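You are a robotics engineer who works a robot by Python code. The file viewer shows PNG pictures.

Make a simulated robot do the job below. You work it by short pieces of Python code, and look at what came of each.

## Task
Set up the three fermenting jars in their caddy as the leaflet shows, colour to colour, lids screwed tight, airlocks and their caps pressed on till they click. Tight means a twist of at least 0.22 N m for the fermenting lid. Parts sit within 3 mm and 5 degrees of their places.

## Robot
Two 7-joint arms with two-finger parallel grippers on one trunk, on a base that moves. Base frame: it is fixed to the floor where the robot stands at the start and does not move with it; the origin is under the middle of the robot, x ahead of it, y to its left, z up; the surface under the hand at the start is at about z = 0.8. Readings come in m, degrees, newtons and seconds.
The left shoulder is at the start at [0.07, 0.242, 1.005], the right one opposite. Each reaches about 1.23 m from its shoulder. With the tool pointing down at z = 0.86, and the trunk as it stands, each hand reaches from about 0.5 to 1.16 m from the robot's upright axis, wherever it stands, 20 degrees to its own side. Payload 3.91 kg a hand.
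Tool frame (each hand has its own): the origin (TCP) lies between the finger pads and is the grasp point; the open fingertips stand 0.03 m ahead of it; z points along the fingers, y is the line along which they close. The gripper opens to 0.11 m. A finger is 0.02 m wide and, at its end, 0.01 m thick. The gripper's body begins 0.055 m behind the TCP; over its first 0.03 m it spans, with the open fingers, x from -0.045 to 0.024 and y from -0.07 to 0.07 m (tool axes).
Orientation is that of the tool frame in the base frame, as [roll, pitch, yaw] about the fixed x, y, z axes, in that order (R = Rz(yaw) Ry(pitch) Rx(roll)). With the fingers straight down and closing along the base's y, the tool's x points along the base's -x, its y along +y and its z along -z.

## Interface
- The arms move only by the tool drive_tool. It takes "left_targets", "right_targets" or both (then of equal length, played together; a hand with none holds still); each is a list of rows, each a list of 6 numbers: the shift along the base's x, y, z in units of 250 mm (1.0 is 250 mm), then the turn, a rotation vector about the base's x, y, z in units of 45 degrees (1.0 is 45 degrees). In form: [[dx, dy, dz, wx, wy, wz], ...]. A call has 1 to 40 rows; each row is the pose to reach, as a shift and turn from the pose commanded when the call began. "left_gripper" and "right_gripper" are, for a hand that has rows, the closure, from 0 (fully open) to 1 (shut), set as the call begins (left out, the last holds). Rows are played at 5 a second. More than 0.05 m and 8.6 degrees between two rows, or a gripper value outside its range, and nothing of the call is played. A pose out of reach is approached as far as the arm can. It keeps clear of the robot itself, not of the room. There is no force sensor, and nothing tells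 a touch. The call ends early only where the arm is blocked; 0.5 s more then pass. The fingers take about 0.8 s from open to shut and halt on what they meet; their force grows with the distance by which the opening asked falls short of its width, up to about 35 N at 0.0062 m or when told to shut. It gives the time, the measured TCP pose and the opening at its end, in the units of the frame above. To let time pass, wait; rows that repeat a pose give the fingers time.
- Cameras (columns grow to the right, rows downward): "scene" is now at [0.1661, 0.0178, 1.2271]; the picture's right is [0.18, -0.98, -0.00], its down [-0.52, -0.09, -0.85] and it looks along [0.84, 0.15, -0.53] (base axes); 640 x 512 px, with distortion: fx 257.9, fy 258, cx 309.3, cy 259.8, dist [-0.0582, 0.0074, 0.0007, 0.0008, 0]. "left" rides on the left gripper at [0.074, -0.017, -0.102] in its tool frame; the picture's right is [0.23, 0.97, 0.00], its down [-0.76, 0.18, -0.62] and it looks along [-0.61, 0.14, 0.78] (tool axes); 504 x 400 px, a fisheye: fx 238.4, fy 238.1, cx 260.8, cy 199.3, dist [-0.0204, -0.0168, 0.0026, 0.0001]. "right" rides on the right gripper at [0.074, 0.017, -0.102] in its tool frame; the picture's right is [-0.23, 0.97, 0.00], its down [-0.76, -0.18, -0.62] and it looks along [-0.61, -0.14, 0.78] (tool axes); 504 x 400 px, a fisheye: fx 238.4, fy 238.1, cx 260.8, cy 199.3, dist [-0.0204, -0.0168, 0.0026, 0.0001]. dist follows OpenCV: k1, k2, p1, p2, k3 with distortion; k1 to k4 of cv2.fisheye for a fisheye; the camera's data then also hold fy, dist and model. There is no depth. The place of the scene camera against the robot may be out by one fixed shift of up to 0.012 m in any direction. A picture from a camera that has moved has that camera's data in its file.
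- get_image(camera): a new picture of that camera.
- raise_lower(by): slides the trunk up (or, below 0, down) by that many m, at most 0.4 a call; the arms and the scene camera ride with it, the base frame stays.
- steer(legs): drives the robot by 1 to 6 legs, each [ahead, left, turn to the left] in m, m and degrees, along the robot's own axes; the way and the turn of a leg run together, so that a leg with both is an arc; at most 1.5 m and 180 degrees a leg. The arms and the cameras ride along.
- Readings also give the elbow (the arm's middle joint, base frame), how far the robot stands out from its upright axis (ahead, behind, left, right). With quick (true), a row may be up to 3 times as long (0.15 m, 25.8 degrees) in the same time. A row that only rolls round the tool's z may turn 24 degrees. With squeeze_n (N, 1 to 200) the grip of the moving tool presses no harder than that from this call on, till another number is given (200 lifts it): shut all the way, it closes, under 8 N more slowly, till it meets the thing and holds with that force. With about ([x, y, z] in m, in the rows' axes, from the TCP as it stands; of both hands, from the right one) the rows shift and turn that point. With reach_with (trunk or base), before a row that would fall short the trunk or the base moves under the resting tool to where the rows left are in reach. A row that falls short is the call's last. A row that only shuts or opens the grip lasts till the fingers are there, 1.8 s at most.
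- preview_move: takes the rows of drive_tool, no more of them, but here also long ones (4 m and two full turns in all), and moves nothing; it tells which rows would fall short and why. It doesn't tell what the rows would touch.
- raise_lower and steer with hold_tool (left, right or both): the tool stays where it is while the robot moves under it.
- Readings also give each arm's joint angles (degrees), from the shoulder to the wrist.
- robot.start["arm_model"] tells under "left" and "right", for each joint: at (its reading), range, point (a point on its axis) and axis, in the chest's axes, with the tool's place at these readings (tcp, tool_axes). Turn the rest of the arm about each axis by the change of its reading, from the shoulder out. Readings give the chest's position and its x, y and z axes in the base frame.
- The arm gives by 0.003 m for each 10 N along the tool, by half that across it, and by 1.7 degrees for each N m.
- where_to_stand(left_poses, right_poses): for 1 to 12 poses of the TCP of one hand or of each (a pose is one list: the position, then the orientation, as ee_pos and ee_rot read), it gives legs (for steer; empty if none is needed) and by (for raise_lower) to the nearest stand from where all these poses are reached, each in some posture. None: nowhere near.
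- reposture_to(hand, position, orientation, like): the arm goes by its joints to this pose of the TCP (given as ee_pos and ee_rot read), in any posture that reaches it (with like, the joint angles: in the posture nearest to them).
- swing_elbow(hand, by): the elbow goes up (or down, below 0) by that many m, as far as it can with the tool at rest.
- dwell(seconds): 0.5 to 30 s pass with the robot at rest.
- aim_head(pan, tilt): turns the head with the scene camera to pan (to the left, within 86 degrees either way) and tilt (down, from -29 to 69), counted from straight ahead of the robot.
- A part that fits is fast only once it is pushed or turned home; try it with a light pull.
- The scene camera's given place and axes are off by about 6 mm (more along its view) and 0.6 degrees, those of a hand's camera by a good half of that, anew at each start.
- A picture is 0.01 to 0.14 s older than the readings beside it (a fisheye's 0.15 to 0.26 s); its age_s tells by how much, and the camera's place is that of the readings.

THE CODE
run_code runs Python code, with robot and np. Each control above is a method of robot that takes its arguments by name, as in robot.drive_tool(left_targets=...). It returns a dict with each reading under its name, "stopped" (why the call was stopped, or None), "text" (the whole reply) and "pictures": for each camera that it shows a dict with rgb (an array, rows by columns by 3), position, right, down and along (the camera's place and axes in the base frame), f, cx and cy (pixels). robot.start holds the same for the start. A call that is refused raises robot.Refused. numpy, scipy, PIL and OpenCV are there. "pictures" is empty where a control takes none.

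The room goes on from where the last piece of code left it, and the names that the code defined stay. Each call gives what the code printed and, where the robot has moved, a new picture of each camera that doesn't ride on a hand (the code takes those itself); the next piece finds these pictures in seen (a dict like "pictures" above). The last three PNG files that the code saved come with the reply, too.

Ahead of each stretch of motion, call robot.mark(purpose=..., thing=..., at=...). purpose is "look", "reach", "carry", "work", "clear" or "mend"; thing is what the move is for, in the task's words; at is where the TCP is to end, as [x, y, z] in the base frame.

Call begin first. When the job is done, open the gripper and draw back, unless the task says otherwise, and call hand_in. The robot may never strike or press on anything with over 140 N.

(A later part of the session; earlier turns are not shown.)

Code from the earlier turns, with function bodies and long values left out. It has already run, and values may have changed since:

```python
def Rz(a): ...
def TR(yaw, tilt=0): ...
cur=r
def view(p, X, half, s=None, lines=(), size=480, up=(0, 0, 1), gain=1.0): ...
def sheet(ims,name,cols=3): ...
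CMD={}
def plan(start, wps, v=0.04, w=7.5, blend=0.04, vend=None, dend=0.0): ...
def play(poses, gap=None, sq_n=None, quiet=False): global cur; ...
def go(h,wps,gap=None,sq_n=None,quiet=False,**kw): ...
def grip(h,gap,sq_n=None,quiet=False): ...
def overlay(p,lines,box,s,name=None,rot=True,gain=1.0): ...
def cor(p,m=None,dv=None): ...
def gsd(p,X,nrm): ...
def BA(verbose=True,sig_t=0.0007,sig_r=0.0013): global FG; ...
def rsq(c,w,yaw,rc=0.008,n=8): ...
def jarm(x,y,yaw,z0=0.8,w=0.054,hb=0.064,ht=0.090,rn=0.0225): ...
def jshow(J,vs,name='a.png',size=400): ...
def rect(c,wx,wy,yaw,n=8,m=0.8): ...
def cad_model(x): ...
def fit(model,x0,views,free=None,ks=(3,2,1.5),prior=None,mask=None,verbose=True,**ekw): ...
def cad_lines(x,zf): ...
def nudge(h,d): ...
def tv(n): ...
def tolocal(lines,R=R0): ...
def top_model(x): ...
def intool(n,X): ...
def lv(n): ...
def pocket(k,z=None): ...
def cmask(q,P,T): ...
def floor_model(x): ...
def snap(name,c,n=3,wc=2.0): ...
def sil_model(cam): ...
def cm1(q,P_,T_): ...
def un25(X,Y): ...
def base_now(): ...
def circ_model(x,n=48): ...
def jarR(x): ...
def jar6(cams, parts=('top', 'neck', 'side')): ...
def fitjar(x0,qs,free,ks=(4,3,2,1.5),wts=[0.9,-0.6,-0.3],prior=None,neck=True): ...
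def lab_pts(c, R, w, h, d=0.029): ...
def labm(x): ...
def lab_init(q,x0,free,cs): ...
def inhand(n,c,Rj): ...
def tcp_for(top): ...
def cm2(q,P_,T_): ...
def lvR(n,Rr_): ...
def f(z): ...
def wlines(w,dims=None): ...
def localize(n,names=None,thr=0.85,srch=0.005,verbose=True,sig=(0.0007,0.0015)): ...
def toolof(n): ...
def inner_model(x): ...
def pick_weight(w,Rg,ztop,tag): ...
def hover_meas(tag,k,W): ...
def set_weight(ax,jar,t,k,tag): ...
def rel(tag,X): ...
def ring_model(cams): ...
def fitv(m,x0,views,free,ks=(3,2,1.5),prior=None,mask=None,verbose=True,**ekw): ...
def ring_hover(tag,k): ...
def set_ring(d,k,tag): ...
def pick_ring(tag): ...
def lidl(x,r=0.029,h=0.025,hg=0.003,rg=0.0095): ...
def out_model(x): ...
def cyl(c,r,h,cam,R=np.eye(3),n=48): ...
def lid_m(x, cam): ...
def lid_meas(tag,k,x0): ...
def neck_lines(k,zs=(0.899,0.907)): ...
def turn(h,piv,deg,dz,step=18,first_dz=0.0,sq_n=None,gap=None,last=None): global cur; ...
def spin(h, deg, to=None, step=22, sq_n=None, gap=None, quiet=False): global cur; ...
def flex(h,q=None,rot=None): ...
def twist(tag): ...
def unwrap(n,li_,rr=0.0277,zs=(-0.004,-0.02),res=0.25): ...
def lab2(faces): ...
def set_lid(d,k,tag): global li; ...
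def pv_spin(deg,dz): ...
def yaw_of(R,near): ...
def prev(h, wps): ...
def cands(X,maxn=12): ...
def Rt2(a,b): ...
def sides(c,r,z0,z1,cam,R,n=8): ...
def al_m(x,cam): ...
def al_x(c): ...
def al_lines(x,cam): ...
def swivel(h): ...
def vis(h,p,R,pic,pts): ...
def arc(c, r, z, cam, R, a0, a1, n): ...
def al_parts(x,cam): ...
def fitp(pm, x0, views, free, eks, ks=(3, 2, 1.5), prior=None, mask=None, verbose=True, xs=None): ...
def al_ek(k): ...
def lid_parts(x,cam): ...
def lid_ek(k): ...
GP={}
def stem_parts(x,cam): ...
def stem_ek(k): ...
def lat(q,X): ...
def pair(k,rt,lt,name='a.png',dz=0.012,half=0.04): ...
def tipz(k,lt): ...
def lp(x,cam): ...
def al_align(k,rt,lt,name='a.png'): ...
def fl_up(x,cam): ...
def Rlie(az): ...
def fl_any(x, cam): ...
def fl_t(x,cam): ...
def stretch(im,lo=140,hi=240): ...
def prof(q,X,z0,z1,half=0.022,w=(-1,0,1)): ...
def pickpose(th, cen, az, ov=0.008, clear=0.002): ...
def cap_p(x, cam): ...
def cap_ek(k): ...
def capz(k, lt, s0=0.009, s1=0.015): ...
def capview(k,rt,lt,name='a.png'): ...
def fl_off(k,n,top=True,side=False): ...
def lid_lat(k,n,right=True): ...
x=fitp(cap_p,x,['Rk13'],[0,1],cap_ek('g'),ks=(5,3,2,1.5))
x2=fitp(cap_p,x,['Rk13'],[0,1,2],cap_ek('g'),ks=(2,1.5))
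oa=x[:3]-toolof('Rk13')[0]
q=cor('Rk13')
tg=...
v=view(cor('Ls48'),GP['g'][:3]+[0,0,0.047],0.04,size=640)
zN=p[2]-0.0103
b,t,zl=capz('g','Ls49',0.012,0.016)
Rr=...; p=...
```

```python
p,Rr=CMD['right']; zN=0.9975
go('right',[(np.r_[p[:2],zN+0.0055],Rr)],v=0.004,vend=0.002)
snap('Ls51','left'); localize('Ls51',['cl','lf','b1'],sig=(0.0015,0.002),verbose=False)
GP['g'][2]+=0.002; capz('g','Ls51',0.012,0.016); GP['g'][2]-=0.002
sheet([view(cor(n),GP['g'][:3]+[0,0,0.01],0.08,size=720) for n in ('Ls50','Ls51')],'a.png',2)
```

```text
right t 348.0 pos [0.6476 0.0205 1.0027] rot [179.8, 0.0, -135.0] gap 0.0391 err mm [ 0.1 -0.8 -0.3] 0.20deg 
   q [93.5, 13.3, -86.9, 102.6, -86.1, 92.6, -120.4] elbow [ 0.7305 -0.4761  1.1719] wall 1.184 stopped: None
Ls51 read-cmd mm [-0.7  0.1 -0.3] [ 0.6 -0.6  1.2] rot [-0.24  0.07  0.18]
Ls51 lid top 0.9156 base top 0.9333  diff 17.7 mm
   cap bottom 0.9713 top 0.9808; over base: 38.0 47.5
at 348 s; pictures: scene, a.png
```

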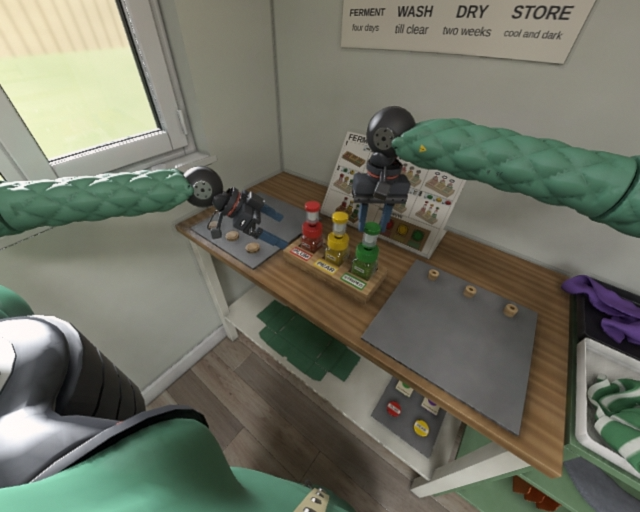

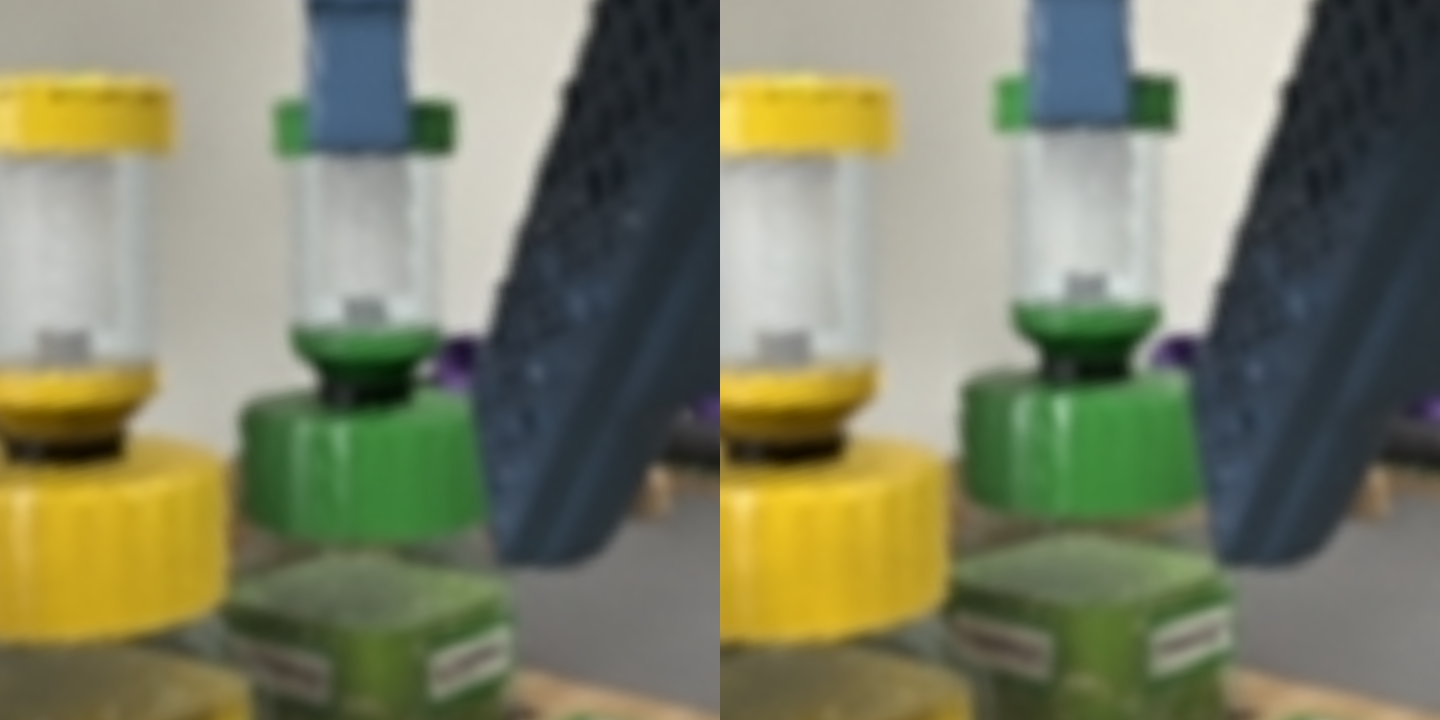

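```python
p,Rr=CMD['right']
go('right',[(np.r_[p[:2],zN-0.0008],Rr)],v=0.003,vend=0.0015,quiet=True)
robot.mark(purpose='clear',thing='green airlock cap',at=[float(v) for v in CMD['right'][0]])
grip('right',0.07); 
snap('Rk17','right'); snap('Ls52','left'); localize('Ls52',['cl','lf','b1'],sig=(0.0015,0.002)); localize('Rk17',['cl','lf','b1'],sig=(0.0015,0.002))
for k in 'ryg':
    capz(k,'Ls52',0.012,0.016)
    g0=GP[k]; gl=fitp(lid_parts,g0,['Ls52'],[0,1,2],lid_ek(k)[:4]+[None]*3,prior={0:(g0[0],0.001),1:(g0[1],0.001)},verbose=False)
    q=cor('Ls52'); nn=lat(q,g0); c=g0[:3]+nn*((gl[:3]-g0[:3])@nn)
    r=fit(lab2([0,-90]),[c[0],c[1],6.5,0.858],['Ls52'],free=[2,3],ks=(3,2,1.5,1),wts=[0,0,1],minc=3,sm=0.4)
for k in 'ryg':
    a,b,xy=lid_lat(k,'Rk17'); print(k,np.round(xy*1000,1),round(b*1000,1))
overlay(cor('Ls52'),[],(100,40,400,260),4.5,'a.png'); overlay(cor('Rk17'),[],(130,40,450,280),4,'b.png')
```

```text
right t 349.7 pos [0.6474 0.021  0.9954] rot [-180.0, -0.2, -134.9] gap 0.0702 err mm [-0.1 -0.3 -1.3] 0.22deg 
   q [93.2, 13.2, -87.3, 102.6, -86.6, 92.4, -120.3] elbow [ 0.731  -0.4775  1.1639] wall 1.185 stopped: None
Rk17 read-cmd mm [ 0.9  0.1 -1.7] [-0.1 -0.3 -1.3] rot [-0.11  0.13 -0.  ]
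Ls52 read-cmd mm [-0.6 -0.1 -0.5] [ 0.6 -0.6  1. ] rot [-0.21  0.12  0.12]
Ls52 ['lf10', 'lf42', 'lf43', 'clr0', 'clr1', 'clr2', 'clr3', 'cly1', 'cly2', 'cly3'] dv [-0.1  1.8 -2.7] [-0.12 -0.01  0.06] rms px 0.10
Rk17 ['lf40', 'b1', 'clr0', 'clr1', 'clr2', 'clr3', 'cly0', 'cly1', 'cly2', 'cly3', 'clg0', 'clg1', 'clg2', 'clg3'] dv [ 0.5 -0.2 -1.5] [ 0.06 -0.05  0.07] rms px 0.33
Ls52 lid top 0.9116 base top 0.9286  diff 17.0 mm
   cap bottom 0.9658 top 0.9773; over base: 37.2 48.7
[0.6209 0.1957 8.6449 0.8581] n [80] med px 0.28
Ls52 lid top 0.9123 base top 0.9286  diff 16.3 mm
   cap bottom 0.9657 top 0.9770; over base: 37.1 48.4
[0.6315 0.1094 7.6033 0.8579] n [65] med px 0.35
Ls52 lid top 0.9105 base top 0.9279  diff 17.5 mm
   cap bottom 0.9669 top 0.9768; over base: 39.0 48.9
[0.646  0.0204 5.133  0.8567] n [77] med px 0.11
r [-1.  -0.8] 0.9
y [ 0.7 -0.5] -0.8
g [ 0.9 -0.2] -0.7
at 350 s; pictures: scene, a.png, b.png
```

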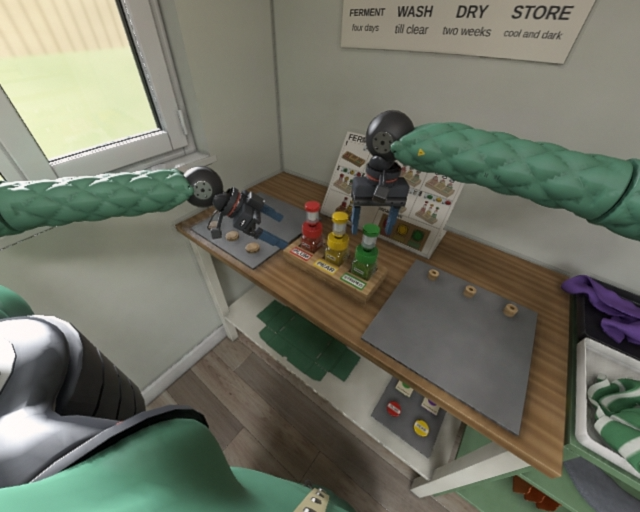

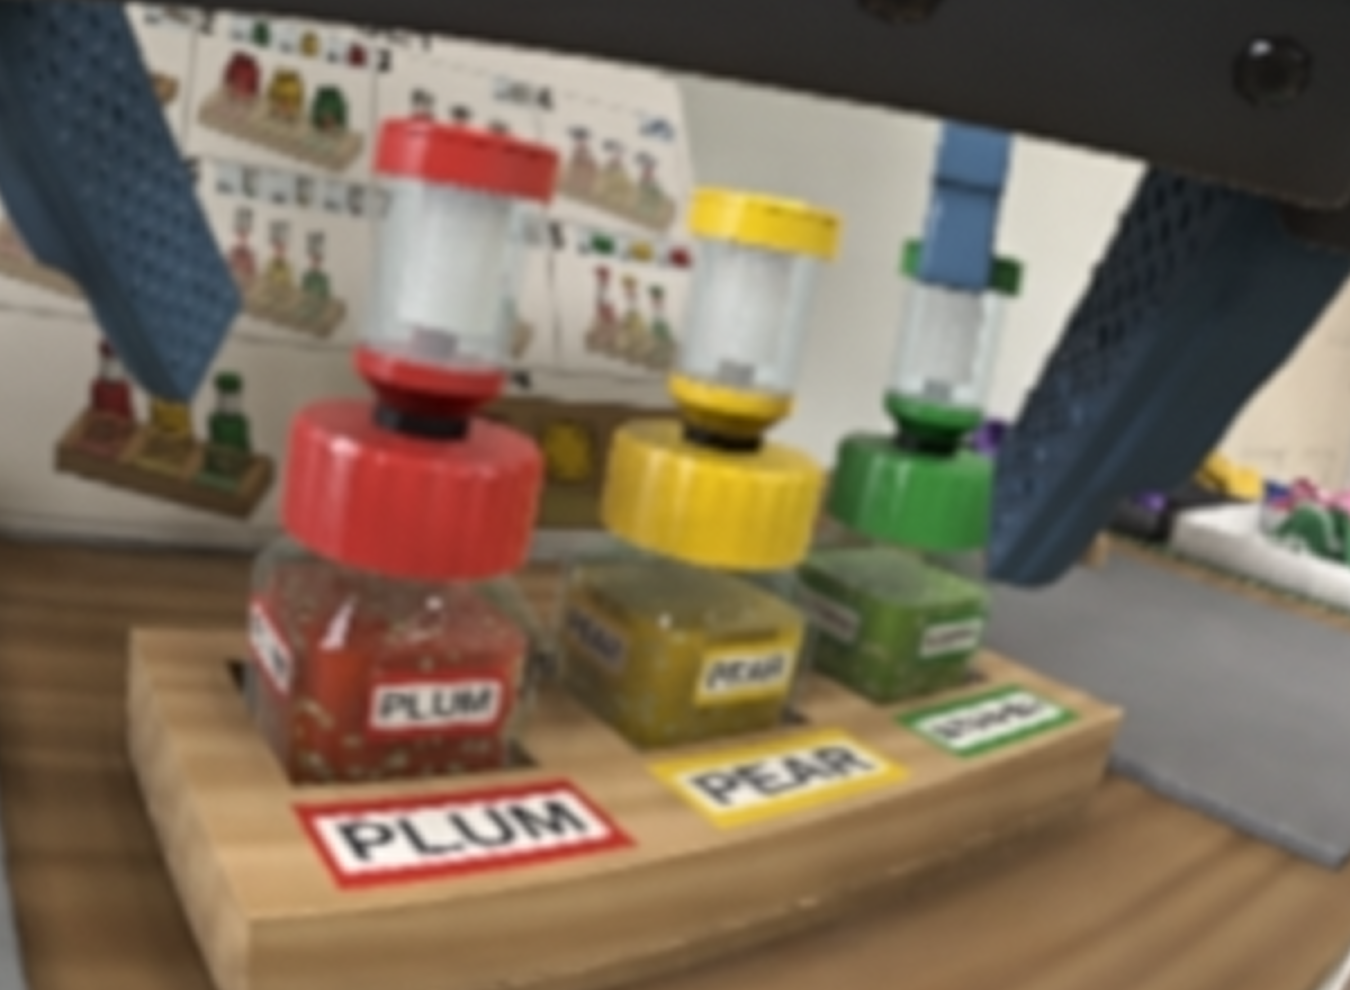

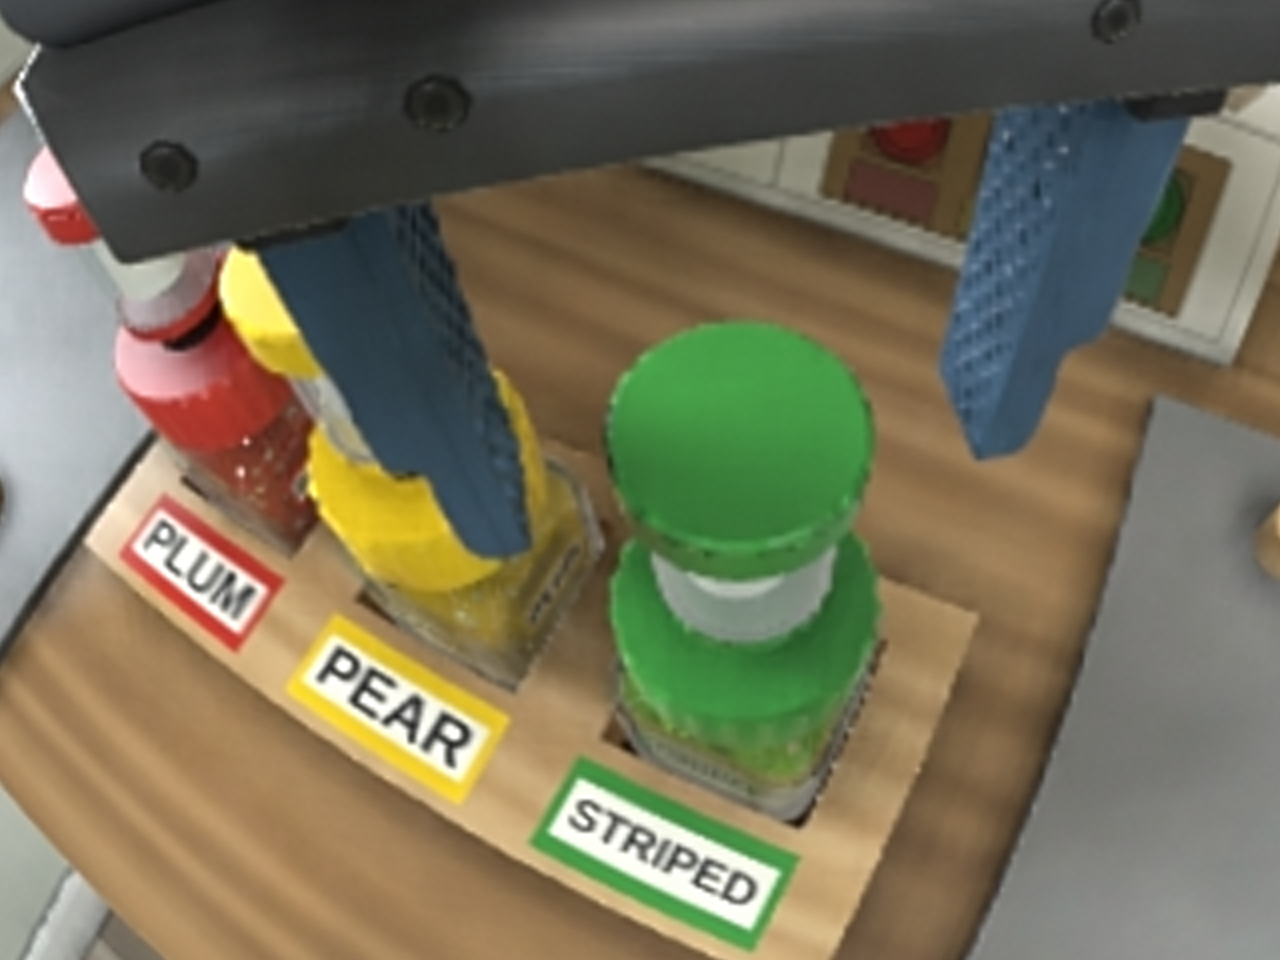

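```python
p,Rr=CMD['right']; pl,Rl=CMD['left']
wR=[(p+[0,0,0.05],Rr),([0.62,-0.16,1.10],Rr)]; wL=[(np.array([0.47,0.25,1.03]),Rl)]
if prev('right',wR) and prev('left',wL):
    robot.mark(purpose='clear',thing='jars in their caddy',at=[0.62,-0.16,1.10])
    play({'right':plan(CMD['right'],wR,v=0.035,blend=0.025),'left':plan(CMD['left'],wL,v=0.015)})
    snap('S10','scene'); snap('Ls53','left')
    sheet([view(cor('S10'),[0.635,0.108,0.88],0.17,size=700,gain=1.3),view(cor('Ls53'),[0.635,0.108,0.89],0.13,size=700)],'a.png',2)
    sheet([view(cor(n),[0.70,0.08,0.8],0.55,size=700,gain=1.3) for n in ('S2','S10')],'b.png',2)
```

```text
every row is in reach
every row is in reach
right t 352.0 pos [ 0.619  -0.1621  1.1006] rot [-180.0, -0.1, -134.9] gap 0.0702 err mm [-1.  -2.1  0.6] 0.14deg 
   q [98.7, 31.4, -80.1, 121.0, -76.4, 98.2, -118.7] elbow [ 0.7141 -0.6512  1.2156] wall 1.355 stopped: None
left t 352.0 pos [0.4696 0.2497 1.0294] rot [-179.4, 50.0, 145.4] gap 0.11 err mm [-0.4 -0.3 -0.6] 0.39deg 
   q [93.8, 101.6, -90.5, 133.3, 111.2, -45.9, -25.9] elbow [-0.1415  0.4358  1.1308] wall 0.175 stopped: None
Ls53 read-cmd mm [-0.2 -0.6 -1.2] [-0.4 -0.3 -0.6] rot [-0.33  0.17  0.03]
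at 352 s; pictures: scene, a.png, b.png
```

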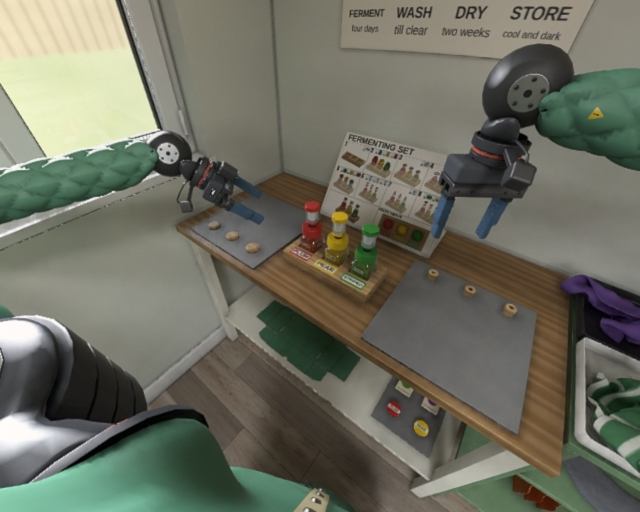

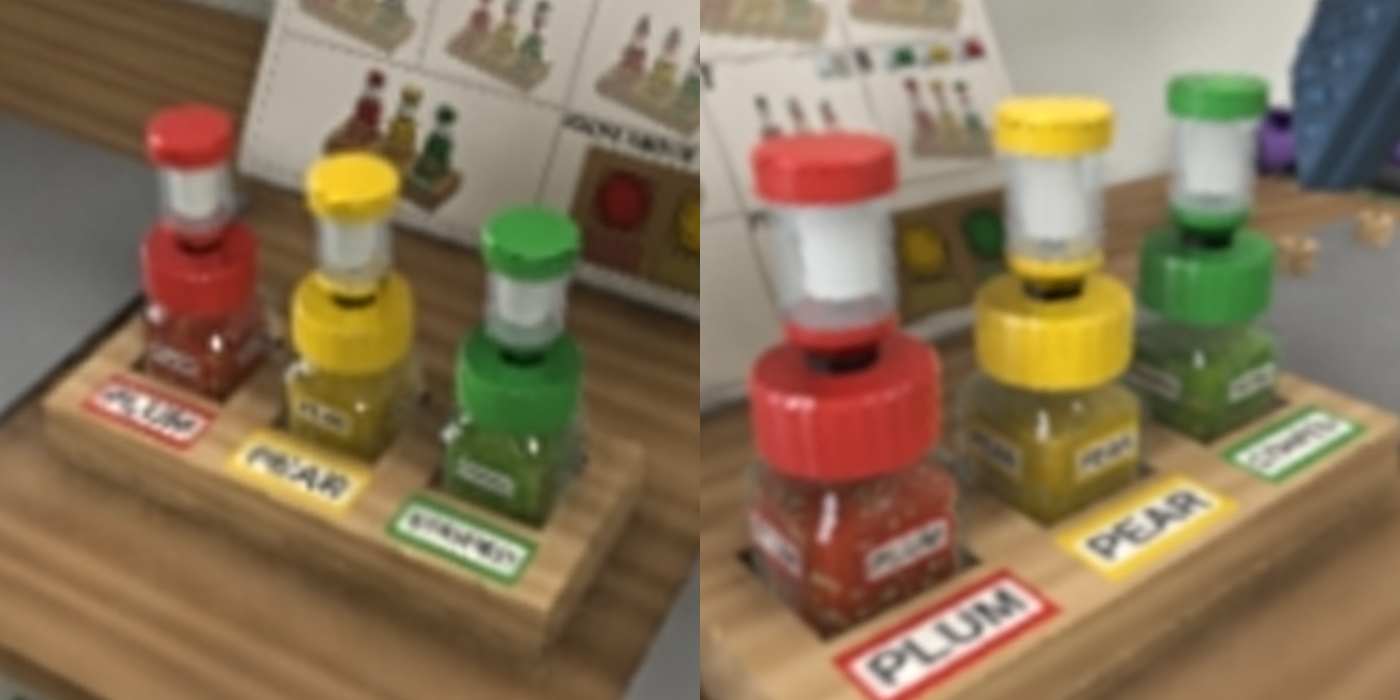

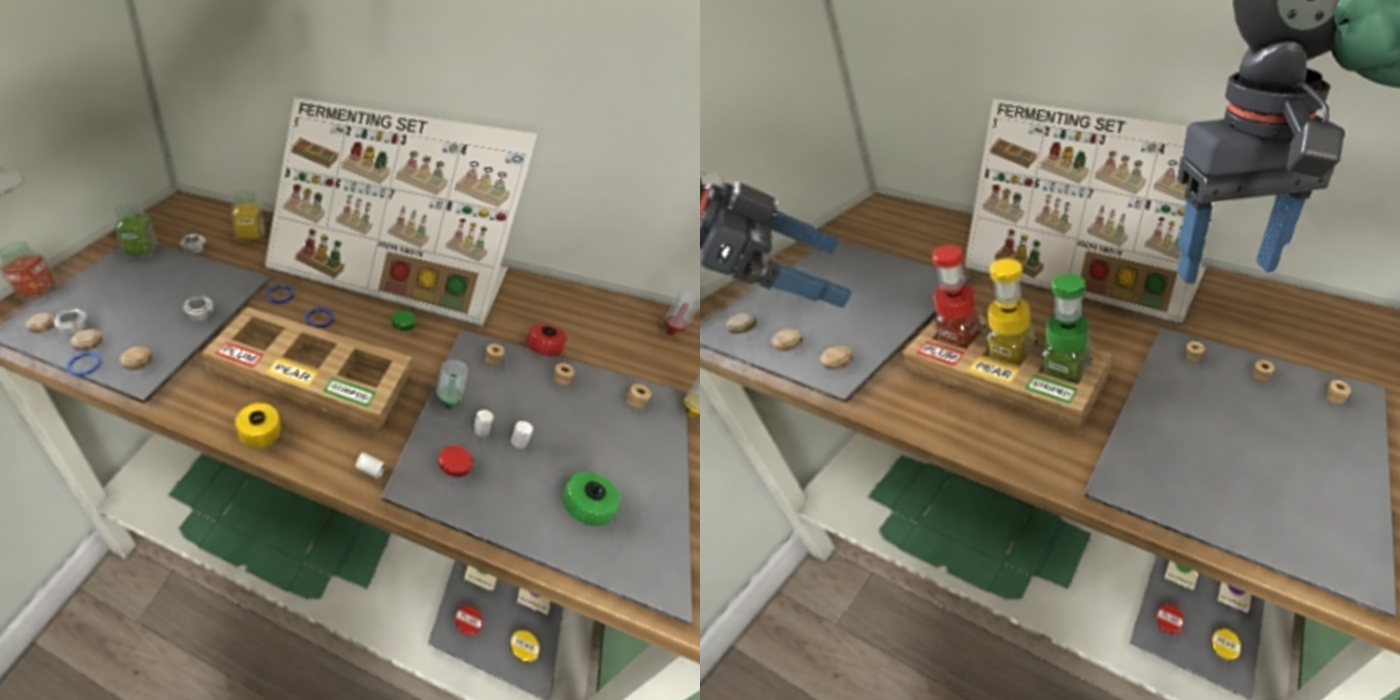

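Request:
hand_in()

```text
Handed in.
```

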